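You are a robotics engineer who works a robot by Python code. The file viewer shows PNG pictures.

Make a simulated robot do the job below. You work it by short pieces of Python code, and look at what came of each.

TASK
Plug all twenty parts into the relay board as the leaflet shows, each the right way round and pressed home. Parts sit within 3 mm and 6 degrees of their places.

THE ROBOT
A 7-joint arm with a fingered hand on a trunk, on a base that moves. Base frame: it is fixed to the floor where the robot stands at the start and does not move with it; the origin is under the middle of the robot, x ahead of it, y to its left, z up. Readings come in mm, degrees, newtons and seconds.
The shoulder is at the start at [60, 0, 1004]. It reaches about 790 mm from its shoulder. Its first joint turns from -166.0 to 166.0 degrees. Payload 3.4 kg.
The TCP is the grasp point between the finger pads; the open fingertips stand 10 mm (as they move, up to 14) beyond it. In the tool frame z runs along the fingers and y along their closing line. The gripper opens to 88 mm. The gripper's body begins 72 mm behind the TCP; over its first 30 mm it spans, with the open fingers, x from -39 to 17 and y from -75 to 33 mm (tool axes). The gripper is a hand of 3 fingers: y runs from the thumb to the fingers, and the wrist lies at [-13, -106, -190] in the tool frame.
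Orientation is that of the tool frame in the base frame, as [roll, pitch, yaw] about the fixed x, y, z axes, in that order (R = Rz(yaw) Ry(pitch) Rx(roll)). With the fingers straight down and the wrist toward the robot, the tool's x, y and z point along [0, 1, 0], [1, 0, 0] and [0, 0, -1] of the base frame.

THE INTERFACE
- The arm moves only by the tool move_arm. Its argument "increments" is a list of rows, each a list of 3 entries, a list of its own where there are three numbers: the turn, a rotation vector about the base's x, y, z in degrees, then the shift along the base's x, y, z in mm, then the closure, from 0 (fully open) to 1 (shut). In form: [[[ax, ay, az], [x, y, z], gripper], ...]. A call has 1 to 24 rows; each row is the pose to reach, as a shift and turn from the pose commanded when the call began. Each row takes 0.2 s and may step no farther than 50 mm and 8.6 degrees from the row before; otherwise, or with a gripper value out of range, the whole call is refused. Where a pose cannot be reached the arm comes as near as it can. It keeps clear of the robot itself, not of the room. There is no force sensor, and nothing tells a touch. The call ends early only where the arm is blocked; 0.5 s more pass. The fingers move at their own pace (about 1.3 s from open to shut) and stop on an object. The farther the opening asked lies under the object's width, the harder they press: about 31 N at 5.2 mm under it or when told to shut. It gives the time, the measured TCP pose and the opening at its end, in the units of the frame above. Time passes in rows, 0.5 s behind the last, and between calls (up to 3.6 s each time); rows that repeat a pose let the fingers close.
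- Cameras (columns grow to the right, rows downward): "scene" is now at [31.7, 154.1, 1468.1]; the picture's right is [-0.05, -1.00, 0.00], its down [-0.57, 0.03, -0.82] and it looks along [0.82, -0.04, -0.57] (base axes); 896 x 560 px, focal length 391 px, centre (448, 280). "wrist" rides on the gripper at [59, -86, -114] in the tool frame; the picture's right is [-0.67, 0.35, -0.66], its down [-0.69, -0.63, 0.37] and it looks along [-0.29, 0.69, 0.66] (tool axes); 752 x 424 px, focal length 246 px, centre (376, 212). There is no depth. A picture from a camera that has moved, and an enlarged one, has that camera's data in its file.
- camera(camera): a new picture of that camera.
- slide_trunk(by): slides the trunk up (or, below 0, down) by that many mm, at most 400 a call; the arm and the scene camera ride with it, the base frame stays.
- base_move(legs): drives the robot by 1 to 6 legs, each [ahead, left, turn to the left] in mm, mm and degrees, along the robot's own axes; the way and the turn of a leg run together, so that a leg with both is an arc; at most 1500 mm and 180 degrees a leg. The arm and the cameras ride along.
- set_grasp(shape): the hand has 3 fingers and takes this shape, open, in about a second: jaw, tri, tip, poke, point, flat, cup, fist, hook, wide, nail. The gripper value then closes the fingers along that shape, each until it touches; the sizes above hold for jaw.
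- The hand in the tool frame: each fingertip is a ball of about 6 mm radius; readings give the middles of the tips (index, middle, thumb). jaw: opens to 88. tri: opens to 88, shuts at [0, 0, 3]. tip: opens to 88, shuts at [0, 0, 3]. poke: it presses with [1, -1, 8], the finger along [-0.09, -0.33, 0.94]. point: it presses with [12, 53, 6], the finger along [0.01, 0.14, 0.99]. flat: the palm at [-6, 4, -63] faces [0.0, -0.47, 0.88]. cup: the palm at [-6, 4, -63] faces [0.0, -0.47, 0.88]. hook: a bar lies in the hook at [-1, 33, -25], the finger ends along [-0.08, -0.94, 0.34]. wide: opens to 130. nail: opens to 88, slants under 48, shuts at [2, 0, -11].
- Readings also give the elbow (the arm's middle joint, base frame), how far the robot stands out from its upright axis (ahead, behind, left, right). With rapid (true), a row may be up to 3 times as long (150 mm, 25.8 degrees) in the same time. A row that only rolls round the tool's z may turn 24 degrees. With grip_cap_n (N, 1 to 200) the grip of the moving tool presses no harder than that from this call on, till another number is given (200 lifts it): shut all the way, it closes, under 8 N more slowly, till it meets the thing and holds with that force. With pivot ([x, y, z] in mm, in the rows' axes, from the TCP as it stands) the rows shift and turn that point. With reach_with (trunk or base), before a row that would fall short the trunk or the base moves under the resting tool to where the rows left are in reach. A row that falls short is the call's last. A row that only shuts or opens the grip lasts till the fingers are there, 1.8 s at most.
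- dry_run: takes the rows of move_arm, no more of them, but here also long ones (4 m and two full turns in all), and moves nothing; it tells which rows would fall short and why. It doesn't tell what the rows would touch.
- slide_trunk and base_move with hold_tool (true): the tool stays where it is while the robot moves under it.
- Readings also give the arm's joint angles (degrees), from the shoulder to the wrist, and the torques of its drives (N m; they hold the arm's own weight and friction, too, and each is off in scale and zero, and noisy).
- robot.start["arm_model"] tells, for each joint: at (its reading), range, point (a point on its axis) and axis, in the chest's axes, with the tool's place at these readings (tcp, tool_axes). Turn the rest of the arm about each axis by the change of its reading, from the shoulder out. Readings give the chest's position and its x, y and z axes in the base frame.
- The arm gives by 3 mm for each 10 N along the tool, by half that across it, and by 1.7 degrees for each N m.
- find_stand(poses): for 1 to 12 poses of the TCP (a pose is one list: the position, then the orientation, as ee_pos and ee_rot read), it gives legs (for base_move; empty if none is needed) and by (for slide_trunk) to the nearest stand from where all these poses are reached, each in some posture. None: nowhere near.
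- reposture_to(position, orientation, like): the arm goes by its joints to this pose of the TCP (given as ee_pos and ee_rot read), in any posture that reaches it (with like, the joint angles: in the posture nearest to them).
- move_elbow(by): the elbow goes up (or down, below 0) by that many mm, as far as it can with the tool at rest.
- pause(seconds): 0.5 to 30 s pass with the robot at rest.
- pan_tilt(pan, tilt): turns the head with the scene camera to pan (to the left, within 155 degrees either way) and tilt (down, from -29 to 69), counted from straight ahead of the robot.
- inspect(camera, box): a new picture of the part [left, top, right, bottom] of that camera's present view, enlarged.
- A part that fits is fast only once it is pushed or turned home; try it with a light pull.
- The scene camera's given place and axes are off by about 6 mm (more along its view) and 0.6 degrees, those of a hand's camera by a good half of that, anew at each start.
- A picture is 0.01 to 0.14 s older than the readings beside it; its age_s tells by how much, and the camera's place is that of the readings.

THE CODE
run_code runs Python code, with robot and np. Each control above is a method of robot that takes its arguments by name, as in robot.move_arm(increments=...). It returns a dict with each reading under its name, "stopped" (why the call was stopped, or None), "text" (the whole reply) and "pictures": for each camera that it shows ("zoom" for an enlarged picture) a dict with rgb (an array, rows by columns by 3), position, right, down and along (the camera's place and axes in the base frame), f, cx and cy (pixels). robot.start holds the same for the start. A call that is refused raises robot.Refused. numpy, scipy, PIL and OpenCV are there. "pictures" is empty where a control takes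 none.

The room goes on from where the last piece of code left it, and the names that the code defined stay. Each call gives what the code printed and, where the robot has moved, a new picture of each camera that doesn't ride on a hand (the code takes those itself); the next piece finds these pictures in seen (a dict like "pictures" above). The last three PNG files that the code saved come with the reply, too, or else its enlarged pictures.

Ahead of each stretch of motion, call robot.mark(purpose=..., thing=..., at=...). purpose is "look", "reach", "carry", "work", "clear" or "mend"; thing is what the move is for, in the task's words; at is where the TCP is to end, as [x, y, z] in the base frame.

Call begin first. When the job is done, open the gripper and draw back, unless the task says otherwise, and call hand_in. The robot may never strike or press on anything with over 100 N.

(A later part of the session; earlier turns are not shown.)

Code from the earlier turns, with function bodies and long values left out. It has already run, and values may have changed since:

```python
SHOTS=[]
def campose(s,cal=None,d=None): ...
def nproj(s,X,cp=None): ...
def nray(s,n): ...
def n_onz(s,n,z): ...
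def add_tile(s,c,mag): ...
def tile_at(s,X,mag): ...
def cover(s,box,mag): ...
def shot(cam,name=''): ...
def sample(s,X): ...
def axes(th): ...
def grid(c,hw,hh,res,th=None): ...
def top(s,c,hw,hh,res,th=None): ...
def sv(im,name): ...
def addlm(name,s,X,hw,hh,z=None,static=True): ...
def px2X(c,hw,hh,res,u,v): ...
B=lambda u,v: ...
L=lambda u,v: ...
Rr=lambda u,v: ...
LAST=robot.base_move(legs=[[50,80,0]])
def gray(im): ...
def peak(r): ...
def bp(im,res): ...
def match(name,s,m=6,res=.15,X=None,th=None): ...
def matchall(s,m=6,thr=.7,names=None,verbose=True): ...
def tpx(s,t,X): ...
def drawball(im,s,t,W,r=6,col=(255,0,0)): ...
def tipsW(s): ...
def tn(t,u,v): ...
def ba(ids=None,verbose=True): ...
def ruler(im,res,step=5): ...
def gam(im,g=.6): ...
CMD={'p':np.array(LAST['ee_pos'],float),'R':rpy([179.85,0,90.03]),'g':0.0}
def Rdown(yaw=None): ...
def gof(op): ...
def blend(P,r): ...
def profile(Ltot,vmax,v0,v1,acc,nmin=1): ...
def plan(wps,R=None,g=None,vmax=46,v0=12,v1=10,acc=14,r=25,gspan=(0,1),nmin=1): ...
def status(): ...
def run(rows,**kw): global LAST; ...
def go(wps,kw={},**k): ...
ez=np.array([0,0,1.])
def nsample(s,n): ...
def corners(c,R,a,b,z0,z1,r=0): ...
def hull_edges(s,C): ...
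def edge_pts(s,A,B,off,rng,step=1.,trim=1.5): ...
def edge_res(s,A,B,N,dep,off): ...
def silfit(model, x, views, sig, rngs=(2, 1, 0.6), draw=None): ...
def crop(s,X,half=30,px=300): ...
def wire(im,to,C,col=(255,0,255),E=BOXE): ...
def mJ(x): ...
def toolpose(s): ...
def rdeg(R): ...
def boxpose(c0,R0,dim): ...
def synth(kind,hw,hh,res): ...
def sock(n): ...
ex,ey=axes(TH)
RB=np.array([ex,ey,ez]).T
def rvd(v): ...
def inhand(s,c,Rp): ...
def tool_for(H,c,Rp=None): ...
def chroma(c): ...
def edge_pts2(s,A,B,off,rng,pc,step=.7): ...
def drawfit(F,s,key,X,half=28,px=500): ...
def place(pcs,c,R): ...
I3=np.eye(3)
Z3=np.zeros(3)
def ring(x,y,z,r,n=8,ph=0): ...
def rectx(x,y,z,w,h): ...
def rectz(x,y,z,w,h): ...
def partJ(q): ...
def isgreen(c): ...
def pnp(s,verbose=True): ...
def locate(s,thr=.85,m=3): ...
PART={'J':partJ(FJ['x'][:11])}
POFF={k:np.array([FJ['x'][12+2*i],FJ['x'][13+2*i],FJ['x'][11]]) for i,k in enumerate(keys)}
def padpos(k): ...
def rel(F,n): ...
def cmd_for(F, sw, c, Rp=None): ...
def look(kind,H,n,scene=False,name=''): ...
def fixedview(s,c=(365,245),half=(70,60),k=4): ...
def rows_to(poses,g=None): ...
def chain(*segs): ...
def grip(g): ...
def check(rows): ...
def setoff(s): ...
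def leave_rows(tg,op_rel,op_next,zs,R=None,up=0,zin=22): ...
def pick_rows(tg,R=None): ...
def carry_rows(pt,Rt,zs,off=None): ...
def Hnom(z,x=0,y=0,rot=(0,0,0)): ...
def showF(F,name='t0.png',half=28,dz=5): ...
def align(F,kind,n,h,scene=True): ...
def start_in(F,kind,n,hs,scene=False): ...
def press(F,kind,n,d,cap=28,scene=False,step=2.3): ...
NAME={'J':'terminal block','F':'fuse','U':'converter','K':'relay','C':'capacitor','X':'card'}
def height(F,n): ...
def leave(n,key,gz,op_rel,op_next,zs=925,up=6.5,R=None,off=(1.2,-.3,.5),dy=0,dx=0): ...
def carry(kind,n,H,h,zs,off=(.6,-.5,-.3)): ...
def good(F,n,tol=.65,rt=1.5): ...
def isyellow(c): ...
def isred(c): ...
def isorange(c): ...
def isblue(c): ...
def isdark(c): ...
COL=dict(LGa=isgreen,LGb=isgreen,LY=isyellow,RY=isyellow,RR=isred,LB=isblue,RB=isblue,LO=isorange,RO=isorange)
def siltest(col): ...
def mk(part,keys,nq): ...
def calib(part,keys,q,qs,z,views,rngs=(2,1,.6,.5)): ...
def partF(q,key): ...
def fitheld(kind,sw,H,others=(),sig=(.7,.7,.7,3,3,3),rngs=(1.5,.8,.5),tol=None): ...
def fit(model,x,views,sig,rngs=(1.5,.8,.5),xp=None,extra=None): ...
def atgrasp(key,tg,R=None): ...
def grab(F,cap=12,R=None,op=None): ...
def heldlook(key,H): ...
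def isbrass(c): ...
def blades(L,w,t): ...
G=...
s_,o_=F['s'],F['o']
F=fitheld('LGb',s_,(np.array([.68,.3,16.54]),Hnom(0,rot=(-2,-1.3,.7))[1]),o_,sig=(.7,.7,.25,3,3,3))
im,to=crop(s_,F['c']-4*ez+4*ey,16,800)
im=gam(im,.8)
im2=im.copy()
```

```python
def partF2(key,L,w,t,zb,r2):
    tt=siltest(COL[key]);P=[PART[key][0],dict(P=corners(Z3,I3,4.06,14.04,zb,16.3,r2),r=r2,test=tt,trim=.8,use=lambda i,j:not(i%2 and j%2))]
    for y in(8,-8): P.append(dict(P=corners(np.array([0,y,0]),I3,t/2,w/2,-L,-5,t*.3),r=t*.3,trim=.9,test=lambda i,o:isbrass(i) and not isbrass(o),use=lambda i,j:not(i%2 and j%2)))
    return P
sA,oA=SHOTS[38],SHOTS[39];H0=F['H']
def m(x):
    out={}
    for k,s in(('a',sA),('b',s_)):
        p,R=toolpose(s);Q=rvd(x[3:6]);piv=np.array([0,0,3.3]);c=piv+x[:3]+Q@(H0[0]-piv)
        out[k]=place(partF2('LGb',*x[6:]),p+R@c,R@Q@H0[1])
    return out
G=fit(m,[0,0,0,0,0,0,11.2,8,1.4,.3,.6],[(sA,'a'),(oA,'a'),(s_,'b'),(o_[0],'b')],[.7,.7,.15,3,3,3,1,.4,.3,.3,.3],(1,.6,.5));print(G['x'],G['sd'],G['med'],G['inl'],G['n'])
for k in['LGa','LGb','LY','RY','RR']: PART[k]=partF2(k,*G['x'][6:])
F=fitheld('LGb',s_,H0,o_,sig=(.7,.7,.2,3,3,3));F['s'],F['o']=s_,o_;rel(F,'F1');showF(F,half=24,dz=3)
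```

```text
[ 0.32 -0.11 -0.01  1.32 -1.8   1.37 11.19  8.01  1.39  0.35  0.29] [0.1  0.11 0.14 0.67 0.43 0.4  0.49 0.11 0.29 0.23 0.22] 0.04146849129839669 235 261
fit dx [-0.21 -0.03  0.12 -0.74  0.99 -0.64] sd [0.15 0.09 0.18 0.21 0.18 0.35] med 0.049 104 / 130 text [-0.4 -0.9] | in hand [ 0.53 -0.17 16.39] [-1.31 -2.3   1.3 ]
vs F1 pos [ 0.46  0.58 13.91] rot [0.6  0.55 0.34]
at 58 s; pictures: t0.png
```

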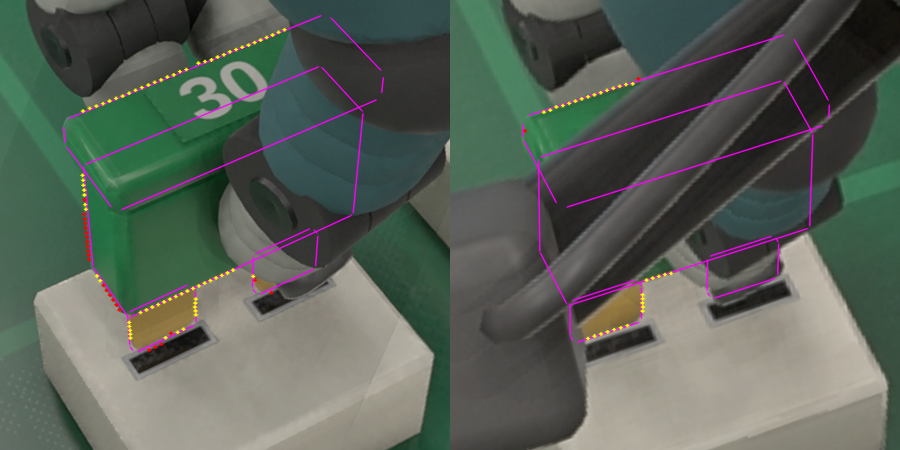

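```python
def look(kind,H,n,scene=False,name='',sig=(.7,.7,.4,3,3,3)):
    s=shot('wrist',name);p,R=toolpose(s);tile_at(s,p-[0,0,11]+5*ey,4);tile_at(s,p-[0,0,30]+60*ey,2);tile_at(s,p-[0,0,30]-50*ey-20*ex,2.5);locate(s)
    o=[]
    if scene:
        sc=shot('scene',name);tile_at(sc,p,6);tile_at(sc,sock('U1'),3.5);locate(sc);o=[sc]
    F=fitheld(kind,s,H,o,sig=sig);rel(F,n);F['s']=s;F['o']=o
    return F
F['c']=F['c']+.15*ex+.1*ey
F=start_in(F,'LGb','F1',(13.2,11.5,9,6,3.5,1))
showF(F,half=24,dz=6)
```

```text
t 60.1 ee [487.6, 28.7, 898.3] [177.6, 1.6, 87.3] err [ 0.99 -1.1   3.03] [-0.12 -0.31  0.02] open 4.7 q [19, -4, 8, 136, 28, 10, -35] stop None
[-0.45, -1.42, -0.44, -1.04, -0.07, 0.31, -0.04]
pnp 42 wrist 16 [-0.23 -0.13  0.26  0.44  0.8  -0.2 ] med 0.02 max 0.04
fit dx [0.57 0.23 0.53 3.21 3.   1.31] sd [0.27 0.13 0.31 0.43 0.4  0.59] med 0.043 71 / 78 text [ 0.2 -0.6] | in hand [ 1.44 -0.22 15.1 ] [-4.59 -5.24  0.02]
vs F1 pos [0.35 0.03 4.85] rot [3.05 2.84 1.32]
at 60 s; pictures: scene, t0.png
```

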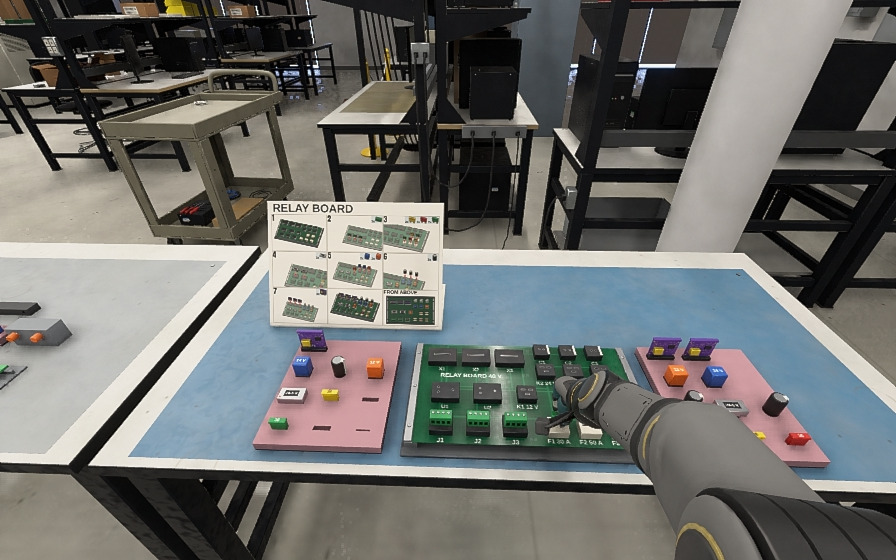

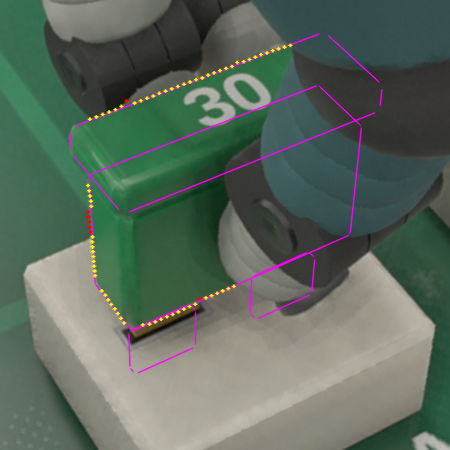

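```python
def press(F,kind,n,d,cap=28,scene=False,step=2.3,up=True):
    p0=CMD['p'].copy();k=int(np.ceil(d/step));p=toolpose(F['s'])[0]
    lev=F['R'][:,2]*(p[2]-3-F['c'][2]);sh=-np.r_[lev[:2],0]*(.8 if up else 0)
    run(rows_to([(p0-h*ez+sh*min(1,h/4),CMD['R']) for h in np.r_[.4,np.linspace(0,d,k+1)[1:]]]),grip_cap_n=cap);print(LAST['fingertips'],LAST['joint torques'])
    p,R=toolpose(F['s']);H=(F['H'][0]-[0,0,1],R.T@RB)
    s=shot('wrist');p,R=toolpose(s);tile_at(s,p-[0,0,11]+5*ey,4);tile_at(s,p-[0,0,30]+60*ey,2);tile_at(s,p-[0,0,30]-50*ey-20*ex,2.5);locate(s)
    best=None
    for h in(-.5,1.5,3.5):
        try: G=fitheld(kind,s,inhand(s,sock(n)+h*ez,RB),sig=(.5,.5,1.5,2,2,1.5))
        except Exception as e: print(e);continue
        if best is None or G['inl']>best['inl']: best=G
        if G['inl']>.85*G['n'] and height(G,n)<-.1: break
    rel(best,n);best['s']=s;best['o']=[]
    return best
F=press(F,'LGb','F1',9.5);showF(F,half=24,dz=8)
```

```text
t 61.7 ee [488.1, 28.8, 891.1] [177.3, 1.7, 87.3] err [ 1.94 -1.54  5.33] [-0.23 -0.6   0.03] open 2.7 q [18, -3, 7, 136, 32, 8, -39] stop None
[[6.1, 6.1, 2.9], [-12.6, 5.7, 3.1], [0.0, -9.4, 1.4]] [0.42, 1.05, -0.77, 2.17, -0.3, 0.84, -0.13]
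pnp 43 wrist 15 [-0.47  0.26  0.86 -0.05  0.57  0.25] med 0.03 max 0.14
fit dx [-0.18  0.24  0.74  0.81  1.5   0.43] sd [0.34 0.16 0.4  0.42 0.41 0.52] med 0.015 64 / 70 text [-0.2 -0.2] | in hand [ 1.2  -0.74 13.26] [-2.37 -4.23  0.89]
fit dx [-0.33  0.32 -1.13  0.71  1.4   0.35] sd [0.34 0.16 0.41 0.43 0.42 0.52] med 0.015 64 / 70 text [-0.3 -0.1] | in hand [ 1.22 -0.81 13.14] [-2.27 -4.13  0.97]
fit dx [-0.49  0.39 -2.99  0.59  1.29  0.26] sd [0.34 0.15 0.42 0.43 0.42 0.52] med 0.015 64 / 70 text [-0.3 -0.1] | in hand [ 1.25 -0.9  13.  ] [-2.15 -4.02  1.06]
vs F1 pos [-0.46  0.4   0.25] rot [0.81 1.5  0.43]
at 62 s; pictures: scene, t0.png
```

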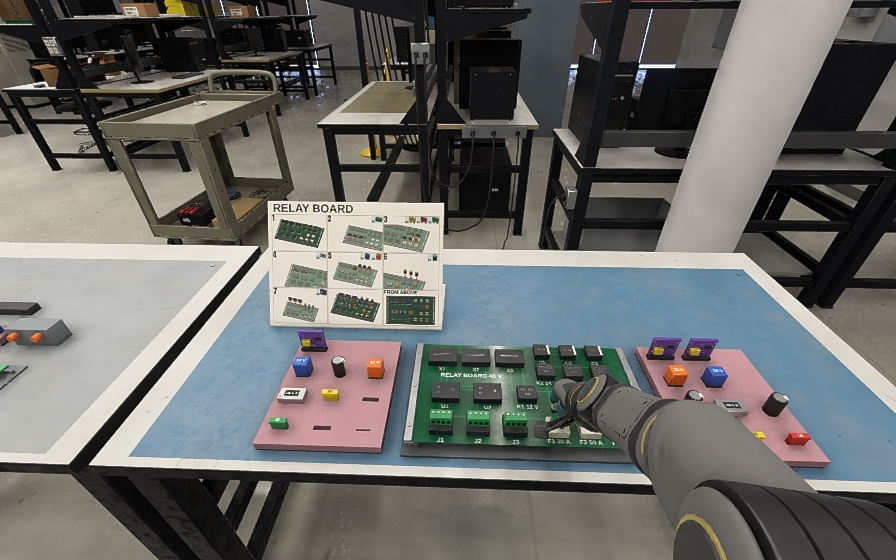

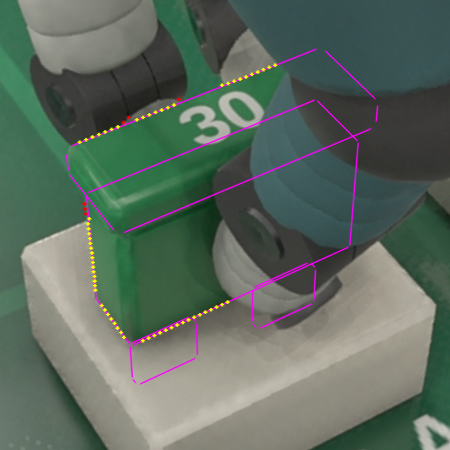

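```python
def seatfit(kind,n,s,hs=(-.5,1.5,4)):
    best=None
    for h in hs:
        try: G=fitheld(kind,s,inhand(s,sock(n)+h*ez,RB),sig=(.2,.2,1.5,1.5,1.5,1.5))
        except Exception as e: print(e);continue
        if best is None or G['inl']>best['inl']+3: best=G
        if G['inl']>.8*G['n'] and height(G,n)<0: break
    rel(best,n);best['s']=s;best['o']=[]
    return best
def wshot():
    s=shot('wrist');p,R=toolpose(s);tile_at(s,p-[0,0,11]+5*ey,4);tile_at(s,p-[0,0,30]+60*ey,2);tile_at(s,p-[0,0,30]-50*ey-20*ex,2.5);locate(s);return s
def tug(kind,n,d=None):
    p0=CMD['p'].copy();d=(LAST['ee_pos'][2]-p0[2])+2.6 if d is None else d
    robot.mark(purpose='work',thing=f'light pull on the {NAME[kind]} in {n}',at=(p0+d*ez).tolist())
    run(rows_to([(p0+h*d*ez,CMD['R']) for h in(.4,.75,1)]));print(LAST['joint torques'])
    return seatfit(kind,n,wshot())
G=seatfit('LGb','F1',F['s'])
F=tug('LGb','F1');showF(F,half=24,dz=8)
```

```text
fit dx [-0.01  0.16  0.55  0.94  1.61  0.56] sd [0.17 0.09 0.21 0.33 0.35 0.46] med 0.018 64 / 70 text [-0.2 -0.3] | in hand [ 1.14 -0.6  13.46] [-2.5  -4.33  0.76]
fit dx [-0.05  0.18 -1.46  0.93  1.6   0.58] sd [0.17 0.09 0.21 0.34 0.35 0.46] med 0.019 64 / 70 text [-0.2 -0.3] | in hand [ 1.13 -0.59 13.48] [-2.5  -4.32  0.75]
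fit dx [-0.1   0.22 -3.97  0.92  1.58  0.59] sd [0.17 0.09 0.22 0.34 0.36 0.46] med 0.021 64 / 70 text [-0.2 -0.3] | in hand [ 1.12 -0.57 13.5 ] [-2.48 -4.3   0.73]
vs F1 pos [-0.32  0.34  0.06] rot [0.94 1.61 0.56]
t 62.7 ee [487.5, 30.1, 892.4] [177.9, 1.5, 87.2] err [ 1.34 -0.24 -1.3 ] [-0.   -0.01 -0.09] open 2.6 q [19, -3, 8, 136, 29, 9, -36] stop None
[-0.53, -5.4, 0.76, -4.41, 0.04, -0.12, 0.18]
pnp 44 wrist 15 [-0.16  0.98 -0.68 -0.15 -0.02  0.03] med 0.02 max 0.13
fit dx [-0.03  0.11  0.36  1.06  1.19  0.68] sd [0.17 0.09 0.21 0.33 0.33 0.45] med 0.026 69 / 72 text [-0.4 -0.3] | in hand [ 0.7  -0.5  14.94] [-2.51 -3.4   0.62]
vs F1 pos [-0.28  0.33 -0.14] rot [1.06 1.19 0.68]
at 63 s; pictures: scene, t0.png
```

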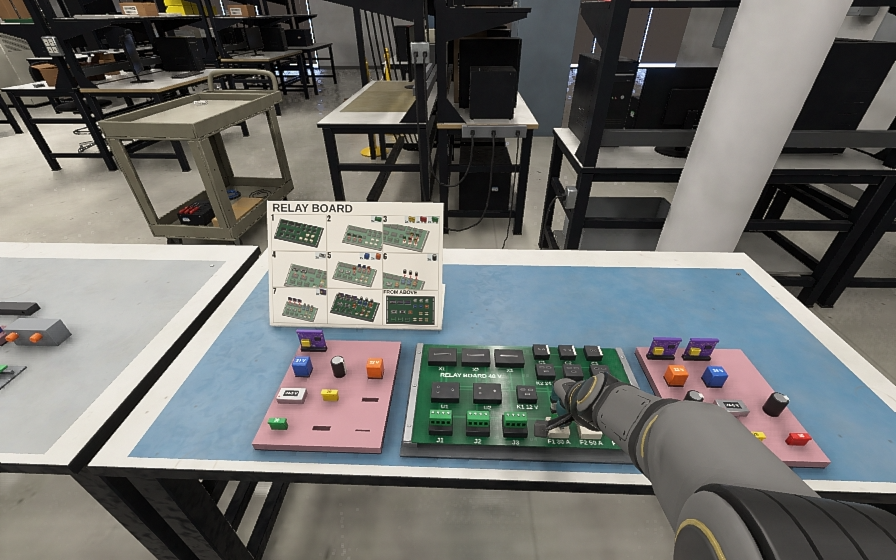

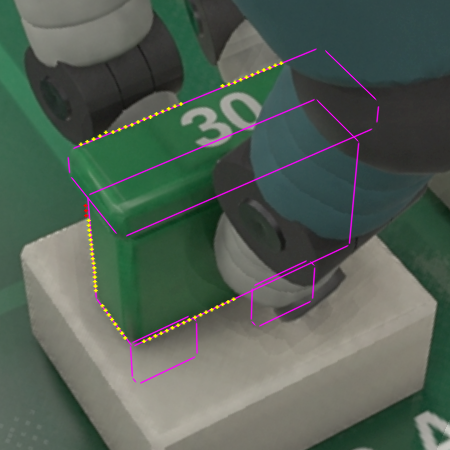

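```python
tg=leave('F1','RY',16.8,26,26,zs=922,up=0,off=(.5,.3,.5))
F=atgrasp('RY',tg);showF(F,half=24,dz=10)
```

```text
t 64.1 ee [486.2, 30.6, 893.8] [177.9, 1.5, 87.2] err [0.04 0.26 0.1 ] [-0.   -0.01 -0.09] open 26.8 q [19, -3, 8, 136, 28, 9, -35] stop None
t 66.9 ee [453.6, -297.8, 873.1] [-180.0, -0.2, 85.9] err [-1.25  0.75 -1.33] [ 0.2  -0.01 -0.03] open 26.5 q [46, 34, -16, 89, 56, 48, -89] stop None
pnp 45 wrist 3 [ 0.64  0.63 -0.75  0.47 -0.13 -0.72] med 0.03 max 0.03
fit dx [-0.33  0.32  0.28  0.27  0.1   0.  ] sd [0.13 0.08 0.17 0.17 0.16 0.3 ] med 0.044 93 / 93 text [-1.6 -1.1] | in hand [ 0.36  0.48 16.1 ] [-0.02 -0.17 -0.07]
tool off by [-0.5  -0.43 -0.71] [ 0.25 -0.07 -0.07]
OFF [-0.35  0.32  0.08]
at 67 s; pictures: scene, t0.png
```

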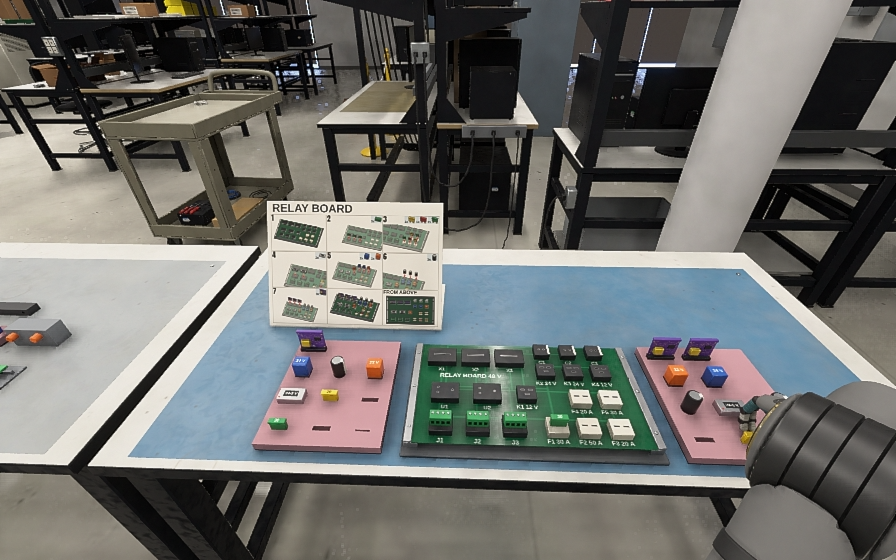

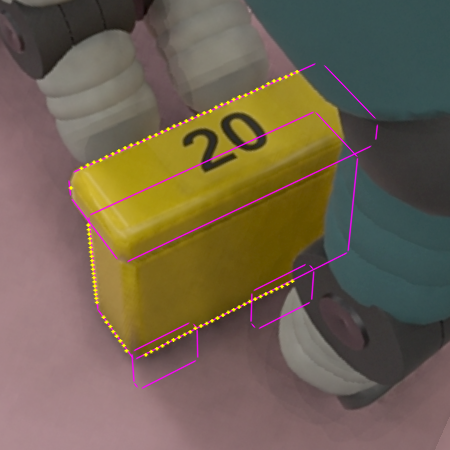

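```python
PLACED={'J3':'RJ','J2':'LJb','J1':'LJa','F1':'LGb'}
def verify(names,extra=()):
    sc=shot('scene','verify')
    for n in names: tile_at(sc,sock(n)+12*ez,6)
    locate(sc);ims=[]
    for n in names:
        k=PLACED[n]
        try:
            G=fit(lambda x:{'p':place(PART[k],sock(n)+RB@x[:3],rvd(RB@x[3:])@RB)},[0,0,-.4,0,0,0],[(sc,'p')]+[(e,'p') for e in extra],[.15,.15,2,1.5,1.5,1.5]);print(n,G['x'],G['sd'][2].round(2),G['inl'],G['n'])
            ims.append(drawfit(G,sc,'p',sock(n)+12*ez,30,300))
        except Exception as e: print(n,e)
    while len(ims)%4 and len(ims)>4: ims.append(ims[0]*0)
    sv(np.vstack([np.hstack(ims[i:i+4]) for i in range(0,len(ims),4)]),'t1.png')
verify(list(PLACED))
grab(F,op=22)
H=Hnom(16.7,.3,0,rot=(-1,-2,1))
F=carry('RY','F3',H,15.5,922,off=(.6,-.3,0));showF(F,half=24,dz=3)
```

```text
pnp 46 scene 24 [ 0.05 -0.03  0.02  0.02  0.01  0.04] med 0.01 max 0.03
J3 [-0.    0.2  -0.38  0.41 -0.03  0.11] 0.22 290 312
J2 [ 0.    0.13 -0.44  0.28  0.23  0.11] 0.22 274 308
J1 [-0.01  0.13 -0.32  0.08  0.06  0.05] 0.22 290 310
F1 [-0.01  0.1  -0.73  0.27  1.54  0.23] 0.21 92 108
t 69.0 ee [454.4, -299.0, 874.4] [-180.0, 0.3, 85.9] err [-0.98 -0.84 -0.74] [-0.06 -0.06 -0.1 ] open 6.0 q [46, 34, -16, 90, 56, 47, -89] stop None
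[[4.6, 6.7, 3.1], [-9.4, 8.7, 3.1], [0.5, -9.2, 1.8]]
t 71.9 ee [480.1, -78.8, 910.5] [178.3, 1.0, 86.9] err [1.03 0.5  0.19] [ 0.08  0.39 -0.12] open 6.0 q [24, 2, -8, 127, 48, 23, -69] stop None
[[4.6, 6.7, 3.1], [-9.6, 8.0, 3.1], [0.5, -9.2, 1.8]]
pnp 47 wrist 12 [-0.38  0.02  0.12 -1.05 -0.14  0.36] med 0.02 max 0.06
pnp 48 scene 34 [ 0.07 -0.04  0.04 -0.    0.01  0.02] med 0.02 max 0.05
fit dx [0.18 0.46 0.15 0.28 1.89 1.81] sd [0.22 0.12 0.27 0.26 0.24 0.39] med 0.108 125 / 175 text [-1.  -1.6] | in hand [ 0.84 -0.25 16.54] [-1.32 -3.87 -0.82]
vs F3 pos [-0.58  1.   15.69] rot [0.45 2.15 1.68]
at 72 s; pictures: scene, t1.png, t0.png
```

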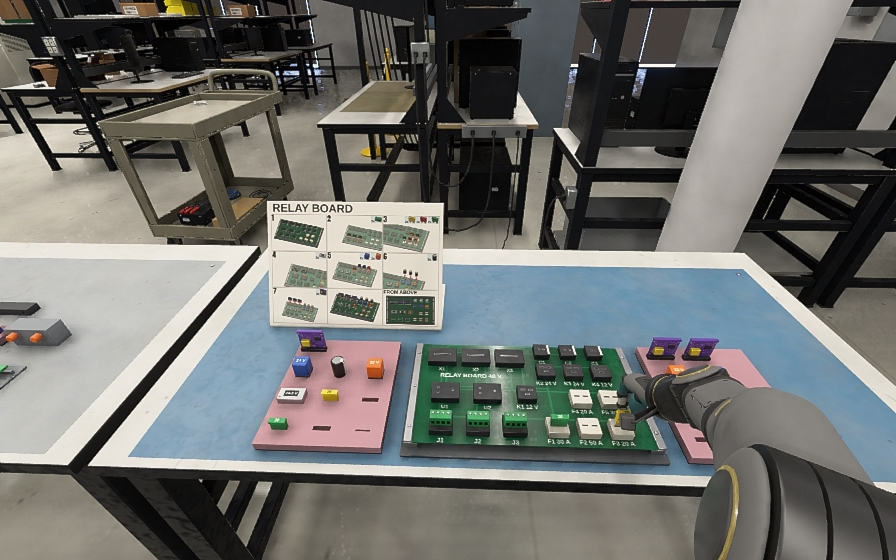

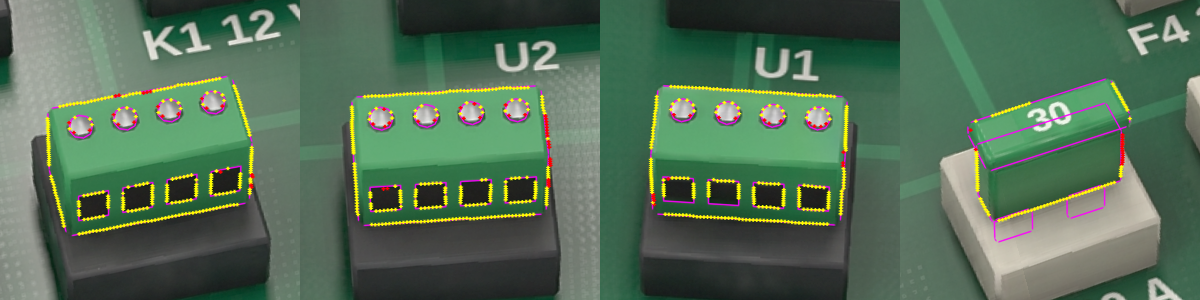

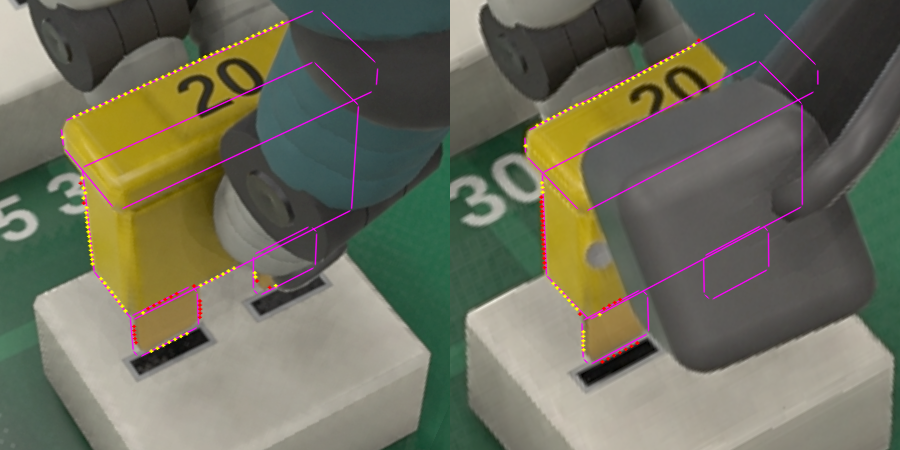

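```python
CAP0={k:PART[k][0] for k in['LGa','LGb','LY','RY','RR']}
def partF2(key,L,w,t,zb,r2,a2,b2):
    tt=siltest(COL[key]);P=[CAP0[key],dict(P=corners(Z3,I3,a2,b2,zb,16.3,r2),r=r2,test=tt,trim=.8,use=lambda i,j:not(i%2 and j%2))]
    for y in(8,-8): P.append(dict(P=corners(np.array([0,y,0]),I3,t/2,w/2,-L,-5,t*.3),r=t*.3,trim=1.2,test=lambda i,o:isbrass(i) and not isbrass(o) and not isyellow(o),use=lambda i,j:not(i%2 and j%2)))
    return P
s_,o_=F['s'],F['o'];cF,RF=F['c'],F['R']
def m(x):
    Q=rvd(x[3:6]);piv=cF+13*ez;return {'p':place(partF2('RY',*x[6:]),piv+x[:3]+Q@(cF-piv),Q@RF)}
tx=match('RY',s_,m=1.5,X=cF-RF@POFF['RY'],th=np.arctan2(RF[1,0],RF[0,0]))
def ex_(x):
    Q=rvd(x[3:6]);piv=cF+13*ez;return (nproj(s_,piv+x[:3]+Q@(cF-RF@POFF['RY']-piv))-tx[0])*140/.05
G=fit(m,[0,0,0,0,0,0,11.2,8,1.4,.35,.4,4.06,14.1],[(s_,'p'),(o_[0],'p')],[.7,.7,.2,2,2,2,.7,.3,.3,.2,.2,.15,.4],(1,.6,.5),None,ex_);print(G['x'],G['sd'],G['med'],G['inl'],G['n'])
for k in CAP0: PART[k]=partF2(k,*G['x'][6:])
F=fitheld('RY',s_,F['H'],o_,sig=(.7,.7,.2,3,3,3));F['s'],F['o']=s_,o_;rel(F,'F3')
def plug(F,key,n,hal,hs,hin,d,al=True,cap=28):
    if al: F=align(F,key,n,hal,False)
    if not good(F,n): print('NOT GOOD');return F
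    F=start_in(F,key,n,hs)
    if height(F,n)>hin or F['inl']<.6*F['n']: print('NOT IN');return F
    F=press(F,key,n,d,cap)
    if height(F,n)>.5: print('NOT HOME');return F
    F=tug(key,n)
    if height(F,n)<.4: PLACED[n]=key;print('DONE',n)
    return F
def press(F,kind,n,d,cap=28,step=2.3,up=True):
    p0=CMD['p'].copy();k=int(np.ceil(d/step));p=toolpose(F['s'])[0]
    lev=F['R'][:,2]*(p[2]-3-F['c'][2]);sh=-np.r_[lev[:2],0]*(.8 if up else 0)
    run(rows_to([(p0-h*ez+sh*min(1,h/4),CMD['R']) for h in np.r_[.4,np.linspace(0,d,k+1)[1:]]]),grip_cap_n=cap);print(LAST['fingertips'],LAST['joint torques'])
    return seatfit(kind,n,wshot())
F=plug(F,'RY','F3',13.5,(13,11,8.5,6,3.5,1),7,9.5);showF(F,half=24,dz=6)
```

```text
[ 0.16 -0.29 -0.09 -0.94 -0.98 -0.55 12.15  8.06  1.49  0.39  0.3   4.04 14.43] [0.14 0.1  0.17 0.29 0.41 0.34 0.35 0.14 0.28 0.15 0.17 0.09 0.08] 0.07534391702498888 157 172
fit dx [ 0.15 -0.26 -0.08 -0.91 -1.07 -0.59] sd [0.14 0.08 0.17 0.19 0.2  0.31] med 0.077 155 / 171 text [-0.5  0.1] | in hand [ 0.35  0.15 16.64] [-0.39 -2.82 -0.21]
vs F3 pos [-0.18  0.52 15.6 ] rot [-0.46  1.09  1.07]
t 72.6 ee [479.6, -80.8, 908.2] [177.0, 0.4, 86.1] err [ 0.72 -0.87  0.01] [0.22 0.17 0.18] open 6.0 q [24, 2, -8, 128, 53, 23, -74] stop None
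pnp 49 wrist 13 [-0.11  1.16 -2.68  0.08  0.53 -0.4 ] med 0.02 max 0.07
fit dx [ 0.06 -0.05 -0.04 -0.    0.15  0.34] sd [0.25 0.13 0.28 0.22 0.25 0.37] med 0.032 85 / 95 text [0. 0.] | in hand [ 0.31  0.17 16.68] [-0.4  -2.97 -0.56]
vs F3 pos [ 0.83 -0.12 13.47] rot [ 0.   -0.09  0.73]
NOT GOOD
at 73 s; pictures: scene, t0.png
```

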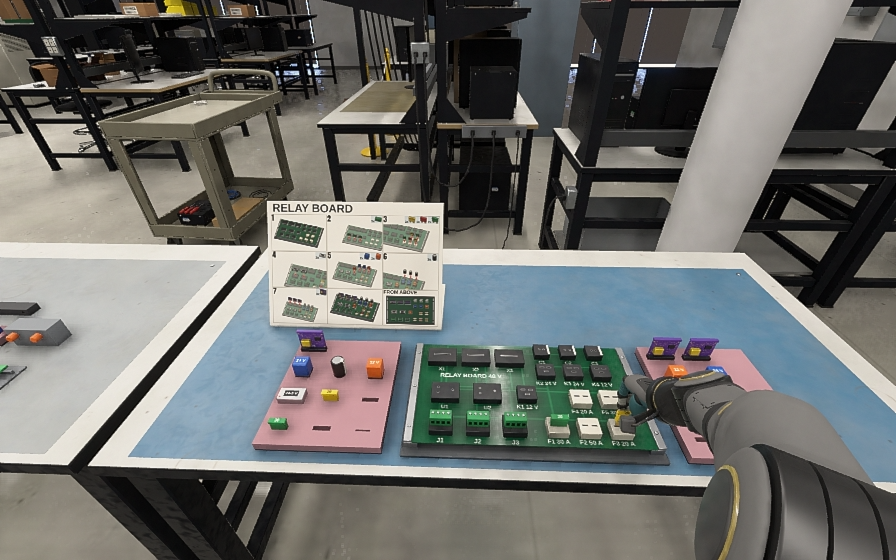

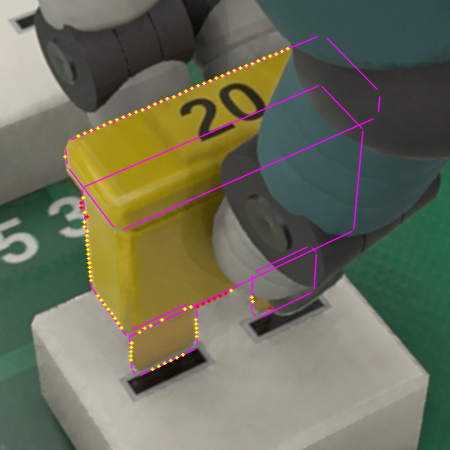

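```python
def good(F,n,tol=1.0,rt=1.6):
    d=RB.T@(F['c']-sock(n));w=rdeg(F['R']@RB.T);return np.abs(d[:2]).max()<tol and np.abs(w).max()<rt and F['inl']>.7*F['n']
F=plug(F,'RY','F3',13.5,(13.1,11.5,9,6,3.5,1),7,9.5,al=False);showF(F,half=24,dz=6)
```

```text
t 74.3 ee [476.8, -79.7, 898.7] [176.7, 0.5, 85.2] err [-1.29  0.04  2.97] [ 0.09 -0.22  0.01] open 6.4 q [24, 2, -8, 129, 58, 21, -78] stop None
[0.05, -2.12, -0.05, -0.55, -0.25, 0.16, -0.03]
pnp 50 wrist 11 [-0.72  0.04 -0.72  0.49 -0.46 -0.22] med 0.02 max 0.04
fit dx [-0.04 -0.17  0.33  0.99 -0.51 -0.1 ] sd [0.27 0.14 0.31 0.37 0.39 0.5 ] med 0.052 75 / 78 text [ 0.4 -0.9] | in hand [ 0.36  0.26 15.65] [-1.39 -2.47 -0.42]
vs F3 pos [-0.85 -0.48  5.02] rot [ 0.95 -0.92 -0.32]
t 75.8 ee [478.4, -79.7, 891.7] [176.6, 0.4, 85.2] err [ 0.14 -0.12  5.47] [ 0.19 -0.33  0.01] open 4.7 q [25, 4, -8, 130, 61, 20, -82] stop None
[[4.6, 6.7, 3.1], [-9.4, 7.6, 1.8], [-0.6, -8.0, 1.4]] [-0.17, 0.77, -0.01, 0.95, -0.46, -0.11, -0.12]
pnp 51 wrist 10 [-0.83 -0.75 -0.09 -1.01  0.8   0.17] med 0.03 max 0.1
fit dx [-0.04  0.02  0.63 -0.22  1.96 -0.39] sd [0.17 0.09 0.2  0.34 0.35 0.46] med 0.038 78 / 79 text [ 0.5 -0.4] | in hand [ 0.29  0.11 14.36] [-0.24 -5.4  -0.42]
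fit dx [-0.1   0.01 -1.38 -0.2   1.95 -0.37] sd [0.17 0.09 0.2  0.35 0.36 0.46] med 0.041 78 / 79 text [ 0.5 -0.4] | in hand [ 0.29  0.13 14.37] [-0.26 -5.39 -0.44]
fit dx [-0.16 -0.   -3.9  -0.19  1.92 -0.32] sd [0.17 0.09 0.21 0.36 0.37 0.46] med 0.043 78 / 79 text [ 0.5 -0.4] | in hand [ 0.29  0.15 14.39] [-0.27 -5.36 -0.49]
vs F3 pos [-0.44 -0.03  0.1 ] rot [-0.22  1.96 -0.39]
t 76.8 ee [477.7, -80.4, 893.7] [177.0, 0.4, 85.2] err [-0.56 -0.82 -0.6 ] [0.22 0.07 0.01] open 4.4 q [24, 3, -8, 129, 59, 20, -79] stop None
[-0.09, -5.7, -0.26, -5.16, 0.24, -0.2, 0.08]
pnp 52 wrist 11 [-0.43 -1.49 -0.03 -0.18 -0.65 -0.31] med 0.02 max 0.07
fit dx [-0.01  0.02  0.54 -0.32  1.75 -0.25] sd [0.17 0.09 0.2  0.33 0.34 0.44] med 0.04 80 / 81 text [ 0.1 -0.1] | in hand [ 0.32  0.11 15.67] [ 0.01 -4.86 -0.53]
fit dx [-0.06  0.01 -1.47 -0.31  1.75 -0.23] sd [0.17 0.09 0.2  0.34 0.34 0.44] med 0.039 80 / 81 text [ 0.1 -0.1] | in hand [ 0.32  0.12 15.68] [ 0.01 -4.85 -0.55]
fit dx [-0.13  0.   -3.97 -0.27  1.71 -0.17] sd [0.17 0.09 0.21 0.34 0.35 0.44] med 0.042 80 / 81 text [ 0.1 -0.1] | in hand [ 0.34  0.14 15.69] [-0.04 -4.81 -0.61]
vs F3 pos [-0.4  -0.05  0.01] rot [-0.32  1.75 -0.25]
DONE F3
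at 77 s; pictures: scene, t0.png
```

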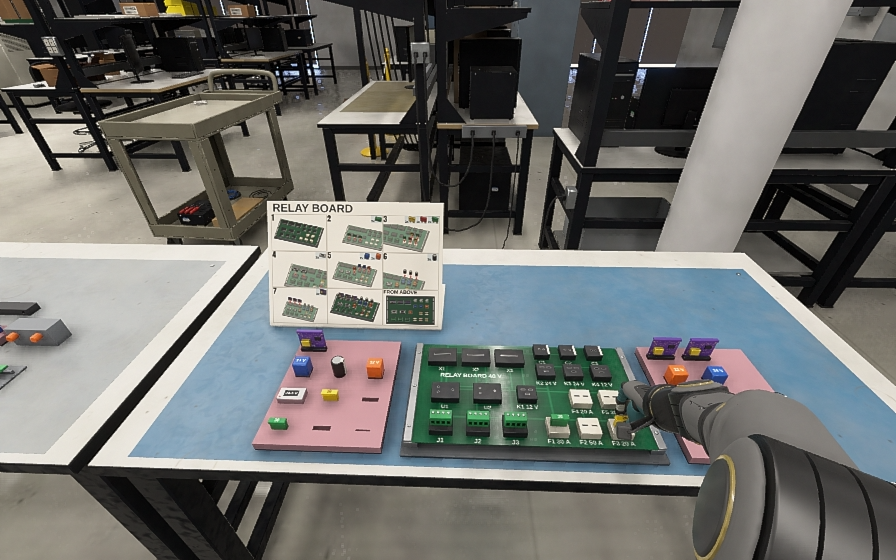

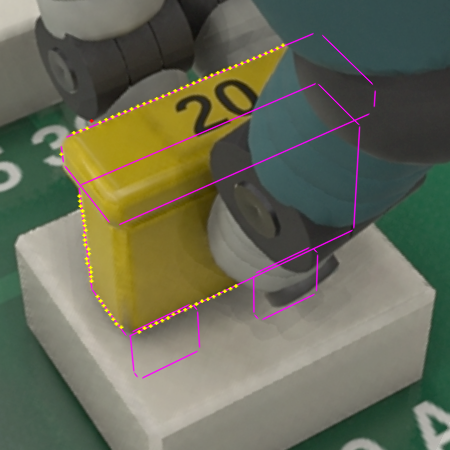

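```python
def seatfit(kind,n,s,hs=(-.5,1.5,4)):
    import io,contextlib
    best=None
    for h in hs:
        try:
            with contextlib.redirect_stdout(io.StringIO()): G=fitheld(kind,s,inhand(s,sock(n)+h*ez,RB),sig=(.2,.2,1.5,1.5,1.5,1.5))
        except Exception as e: print(e);continue
        if best is None or G['inl']>best['inl']+3: best=G
        if G['inl']>.8*G['n'] and height(G,n)<.3: break
    print('seat',best['inl'],'/',best['n'],'in hand',best['H'][0]);rel(best,n);best['s']=s;best['o']=[]
    return best
tg=leave('F3','RR',16.8,26,26,zs=922,up=0,off=(-.3,.3,.1))
F=atgrasp('RR',tg);showF(F,half=24,dz=10)
verify(['F1','F3'])
```

```text
t 78.2 ee [479.7, -78.8, 893.1] [176.9, 0.4, 85.1] err [ 1.44  0.78 -1.2 ] [ 0.21 -0.03 -0.09] open 26.7 q [24, 3, -8, 129, 59, 20, -79] stop None
t 81.1 ee [451.7, -375.2, 874.1] [179.9, -0.1, 85.7] err [ 1.27 -1.84 -0.73] [ 0.09 -0.11 -0.23] open 26.9 q [53, 49, -17, 65, 54, 58, -84] stop None
pnp 53 wrist 1 [-1.59 -2.18 -1.16 -0.89  0.63  0.03] med 0.03 max 0.03
fit dx [ 0.32  0.36  0.   -0.21  0.36 -0.4 ] sd [0.13 0.08 0.18 0.17 0.16 0.31] med 0.065 76 / 92 text [0.3 2. ] | in hand [ 1.55 -2.18 16.5 ] [ 0.42 -0.33  0.23]
tool off by [ 2.18 -1.62 -0.31] [ 0.22  0.03 -0.18]
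OFF [ 2.04 -1.15 -0.2 ]
pnp 54 scene 16 [ 0.02 -0.1   0.01 -0.   -0.01  0.01] med 0.01 max 0.04
F1 [-0.01 -0.13 -0.84  0.36  1.77  0.44] 0.22 90 106
F3 [-0.06 -0.09 -0.81  1.44  2.43  1.1 ] 0.19 121 136
at 81 s; pictures: scene, t0.png, t1.png
```

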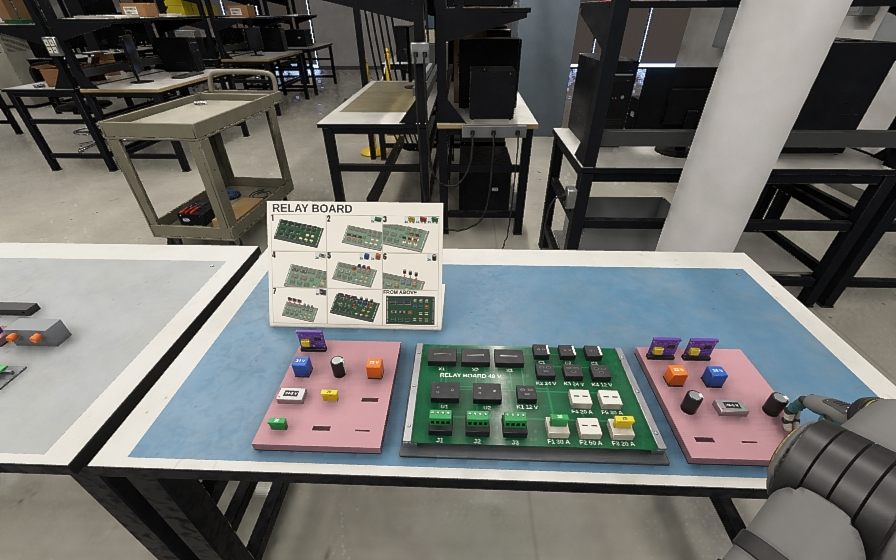

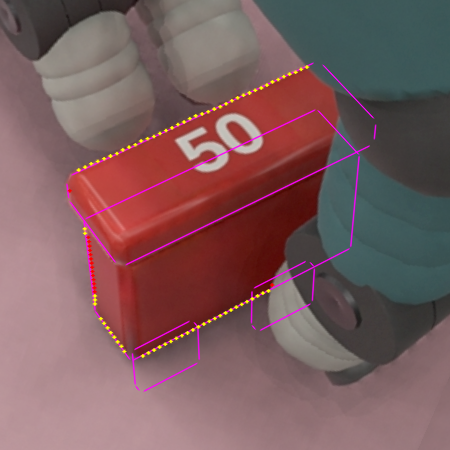

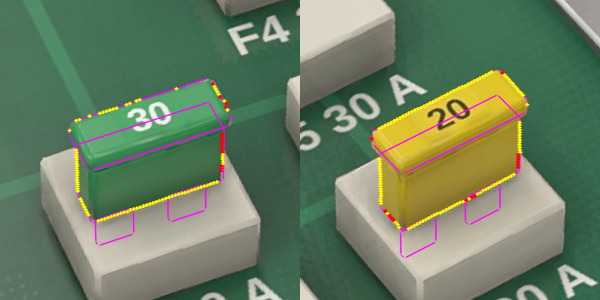

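```python
for k in CAP0: PART[k]=partF2(k,12,8,1.5,.35,.3,4.05,14.25)
grab(F,op=22)
H=Hnom(16.7,.3,0,rot=(-.7,-2.5,0))
F=carry('RR','F2',H,15.5,942,off=(.4,0,0));showF(F,half=24,dz=3)
```

```text
t 83.3 ee [450.7, -373.2, 874.1] [179.9, -0.1, 85.7] err [ 2.34 -1.6  -1.04] [ 0.31 -0.09 -0.41] open 3.8 q [53, 48, -17, 66, 54, 58, -85] stop None
[[6.7, 4.8, 3.5], [-9.1, 5.7, 3.1], [-0.2, -11.0, 2.1]]
t 87.1 ee [484.5, -23.3, 910.2] [177.3, 0.9, 86.2] err [ 1.55  1.53 -0.09] [-0.16 -0.09  0.19] open 3.2 q [18, -3, -4, 132, 41, 16, -55] stop None
[[6.7, 4.8, 3.5], [-9.1, 5.7, 3.1], [-0.2, -11.0, 2.1]]
pnp 55 wrist 12 [ 0.77  1.55 -0.86  0.97  0.65 -0.33] med 0.03 max 0.11
pnp 56 scene 27 [-0.02 -0.   -0.01  0.01 -0.    0.04] med 0.02 max 0.04
fit dx [-1.63 -0.41  0.06 -1.09 -1.44  1.9 ] sd [0.22 0.13 0.28 0.24 0.23 0.37] med 0.05 112 / 114 text [-0.5 -0.2] | in hand [-0.33 -1.3  16.56] [ 0.35 -1.05 -1.92]
vs F2 pos [-0.4   0.11 16.25] rot [-1.18 -1.65  2.12]
at 87 s; pictures: scene, t0.png
```

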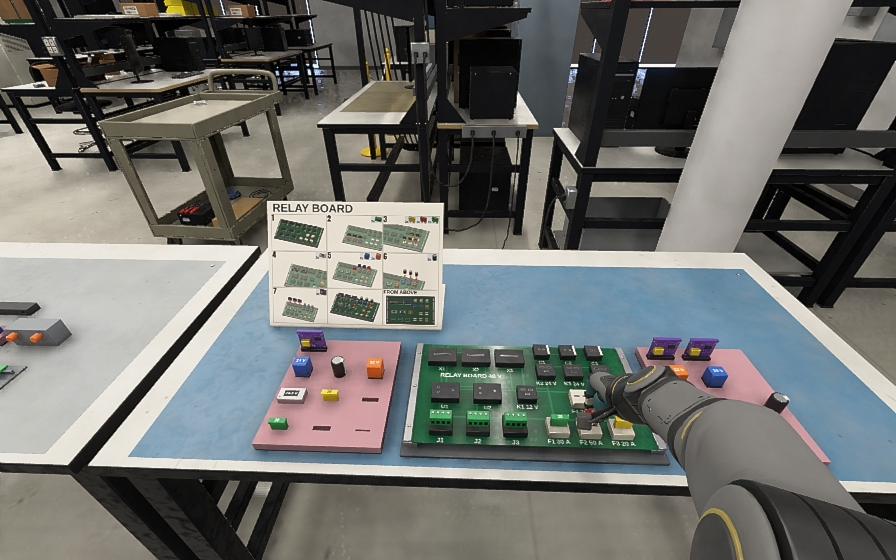

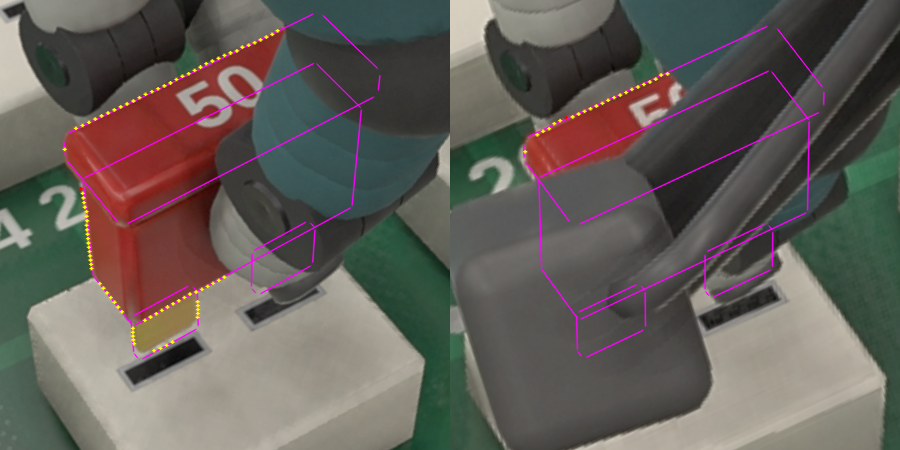

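```python
F=plug(F,'RR','F2',13.7,(13.1,11.5,9,6,3.5,1),7,10);showF(F,half=24,dz=6)
```

```text
t 88.7 ee [485.0, -25.1, 907.7] [179.2, -0.5, 83.8] err [ 1.2   0.27 -0.03] [ 0.11  0.12 -0.1 ] open 3.2 q [19, -2, -3, 131, 35, 17, -46] stop None
pnp 57 wrist 13 [ 0.99 -0.67  0.11 -0.03 -0.14 -0.01] med 0.03 max 0.1
fit dx [ -0.45  -0.65   0.16  -1.62  -1.23 -11.78] sd [0.24 0.15 0.32 0.25 0.32 0.53] med 0.061 67 / 74 text [-0.2 -0.3] | in hand [-1.16 -1.48 16.4 ] [2.02 0.3  9.84]
vs F2 pos [-0.2  -1.32 13.33] rot [ -1.38  -1.14 -12.07]
NOT GOOD
at 89 s; pictures: scene, t0.png
```

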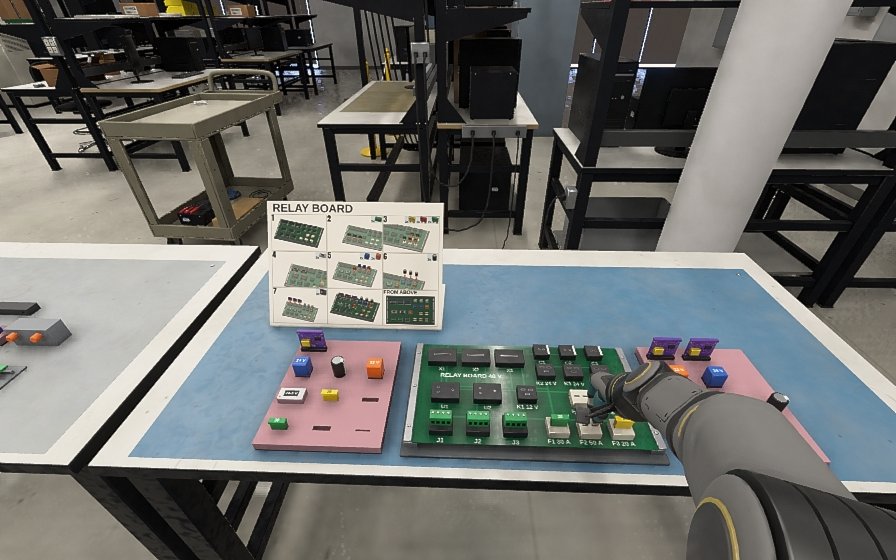

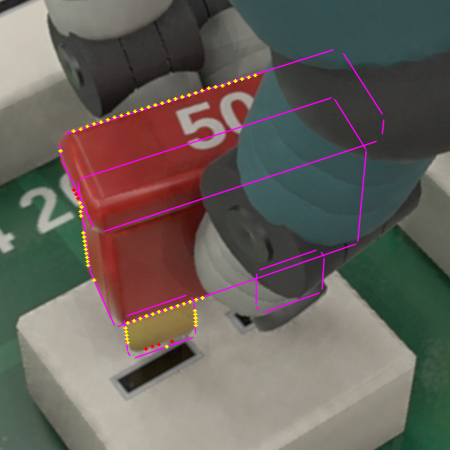

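```python
print(LAST['fingertips'])
robot.mark(purpose='mend',thing='grip on the red fuse',at=CMD['p'].tolist())
run([[[0,0,0],[0,0,0],1.0]]*2,grip_cap_n=8);print(LAST['fingertips'])
def multi(key,s,H,yaws=(0,-6,-12,6),sig=(1,1,.4,3,3,3),o=()):
    import io,contextlib
    best=None
    for y in yaws:
        try:
            with contextlib.redirect_stdout(io.StringIO()): G=fitheld(key,s,(H[0],rvd([0,0,y])@H[1]),o,sig=sig)
        except Exception as e: continue
        sc=G['inl']-(G['n']-G['inl'])*.5
        if best is None or sc>best[0]+2: best=(sc,G)
    G=best[1];G=fitheld(key,s,G['H'],o,sig=sig);G['s']=s;G['o']=list(o);return G
F=multi('RR',wshot(),F['H']);rel(F,'F2');showF(F,half=24,dz=6)
```

```text
[[3.1, 5.7, 3.0], [-8.2, 4.2, 3.0], [2.4, -9.9, 2.5]]
t 89.4 ee [485.0, -25.1, 907.7] [179.2, -0.5, 83.8] err [ 1.2   0.27 -0.03] [ 0.11  0.12 -0.1 ] open 3.6 q [19, -2, -3, 131, 35, 17, -46] stop None
[[3.5, 5.7, 4.5], [-8.0, 5.9, 2.9], [2.4, -9.9, 2.5]]
pnp 58 wrist 13 [ 0.97 -0.66  0.12 -0.03 -0.14 -0.02] med 0.03 max 0.12
fit dx [-0.14  0.09  0.19 -0.07 -0.08 -0.07] sd [0.25 0.15 0.32 0.26 0.28 0.48] med 0.035 77 / 81 text [-0.7 -0.3] | in hand [-0.01 -1.74 15.85] [ 0.82 -2.51  9.84]
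vs F2 pos [-0.42 -0.16 13.9 ] rot [ -0.13   1.64 -12.03]
at 89 s; pictures: scene, t0.png
```

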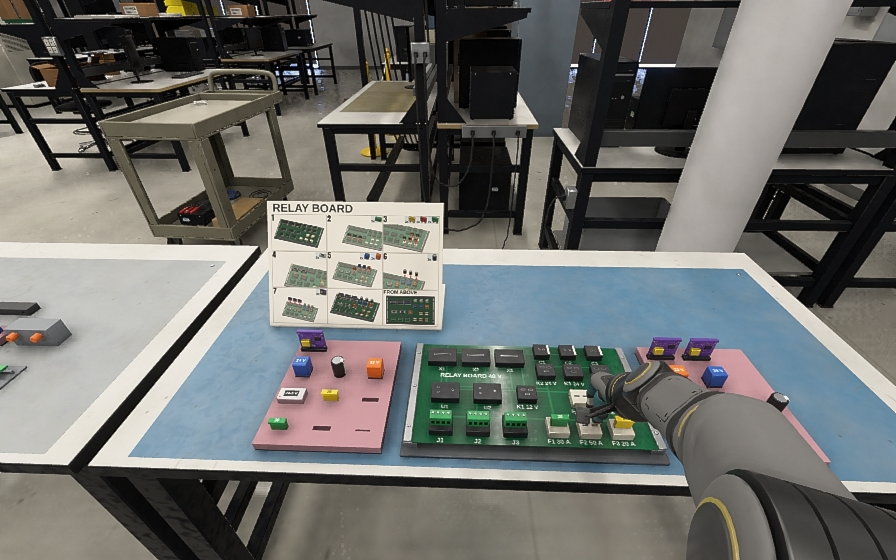

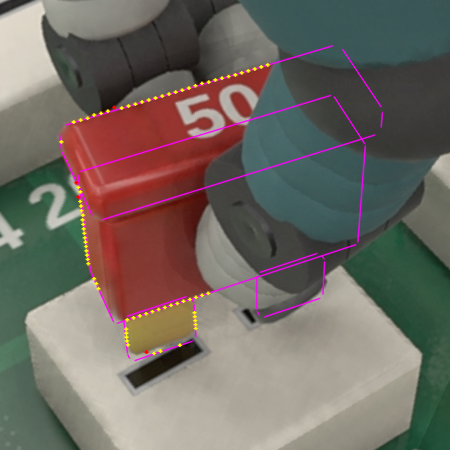

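```python
pc,Rc_=cmd_for(F,F['s'],sock('F2')+14*ez)
robot.mark(purpose='mend',thing='square the red fuse over F2',at=pc.tolist())
rows=plan([pc],R=Rc_,nmin=3);check(rows);run(rows);print(LAST['fingertips'])
F=multi('RR',wshot(),F['H']);rel(F,'F2');showF(F,half=24,dz=6)
```

```text
t 90.6 ee [485.1, -25.3, 907.3] [177.1, -0.4, 95.9] err [ 1.29 -0.32 -0.56] [ 0.01 -0.33 -0.05] open 4.0 q [20, 0, -7, 130, 55, 25, -78] stop None
[[6.2, 6.4, 4.0], [-7.4, 6.1, 2.8], [0.4, -11.4, 2.1]]
pnp 59 wrist 8 [ 0.45 -0.99  0.86 -0.21  0.82 -0.56] med 0.03 max 0.04
fit dx [-0.01  0.01  0.02  0.04 -0.04  0.19] sd [0.27 0.08 0.31 0.23 0.31 0.45] med 0.042 87 / 90 text [-0.7  0.3] | in hand [ 0.21 -2.41 15.69] [-0.62 -3.75  1.32]
vs F2 pos [-0.72 -0.86 13.56] rot [0.89 0.95 8.62]
at 91 s; pictures: scene, t0.png
```

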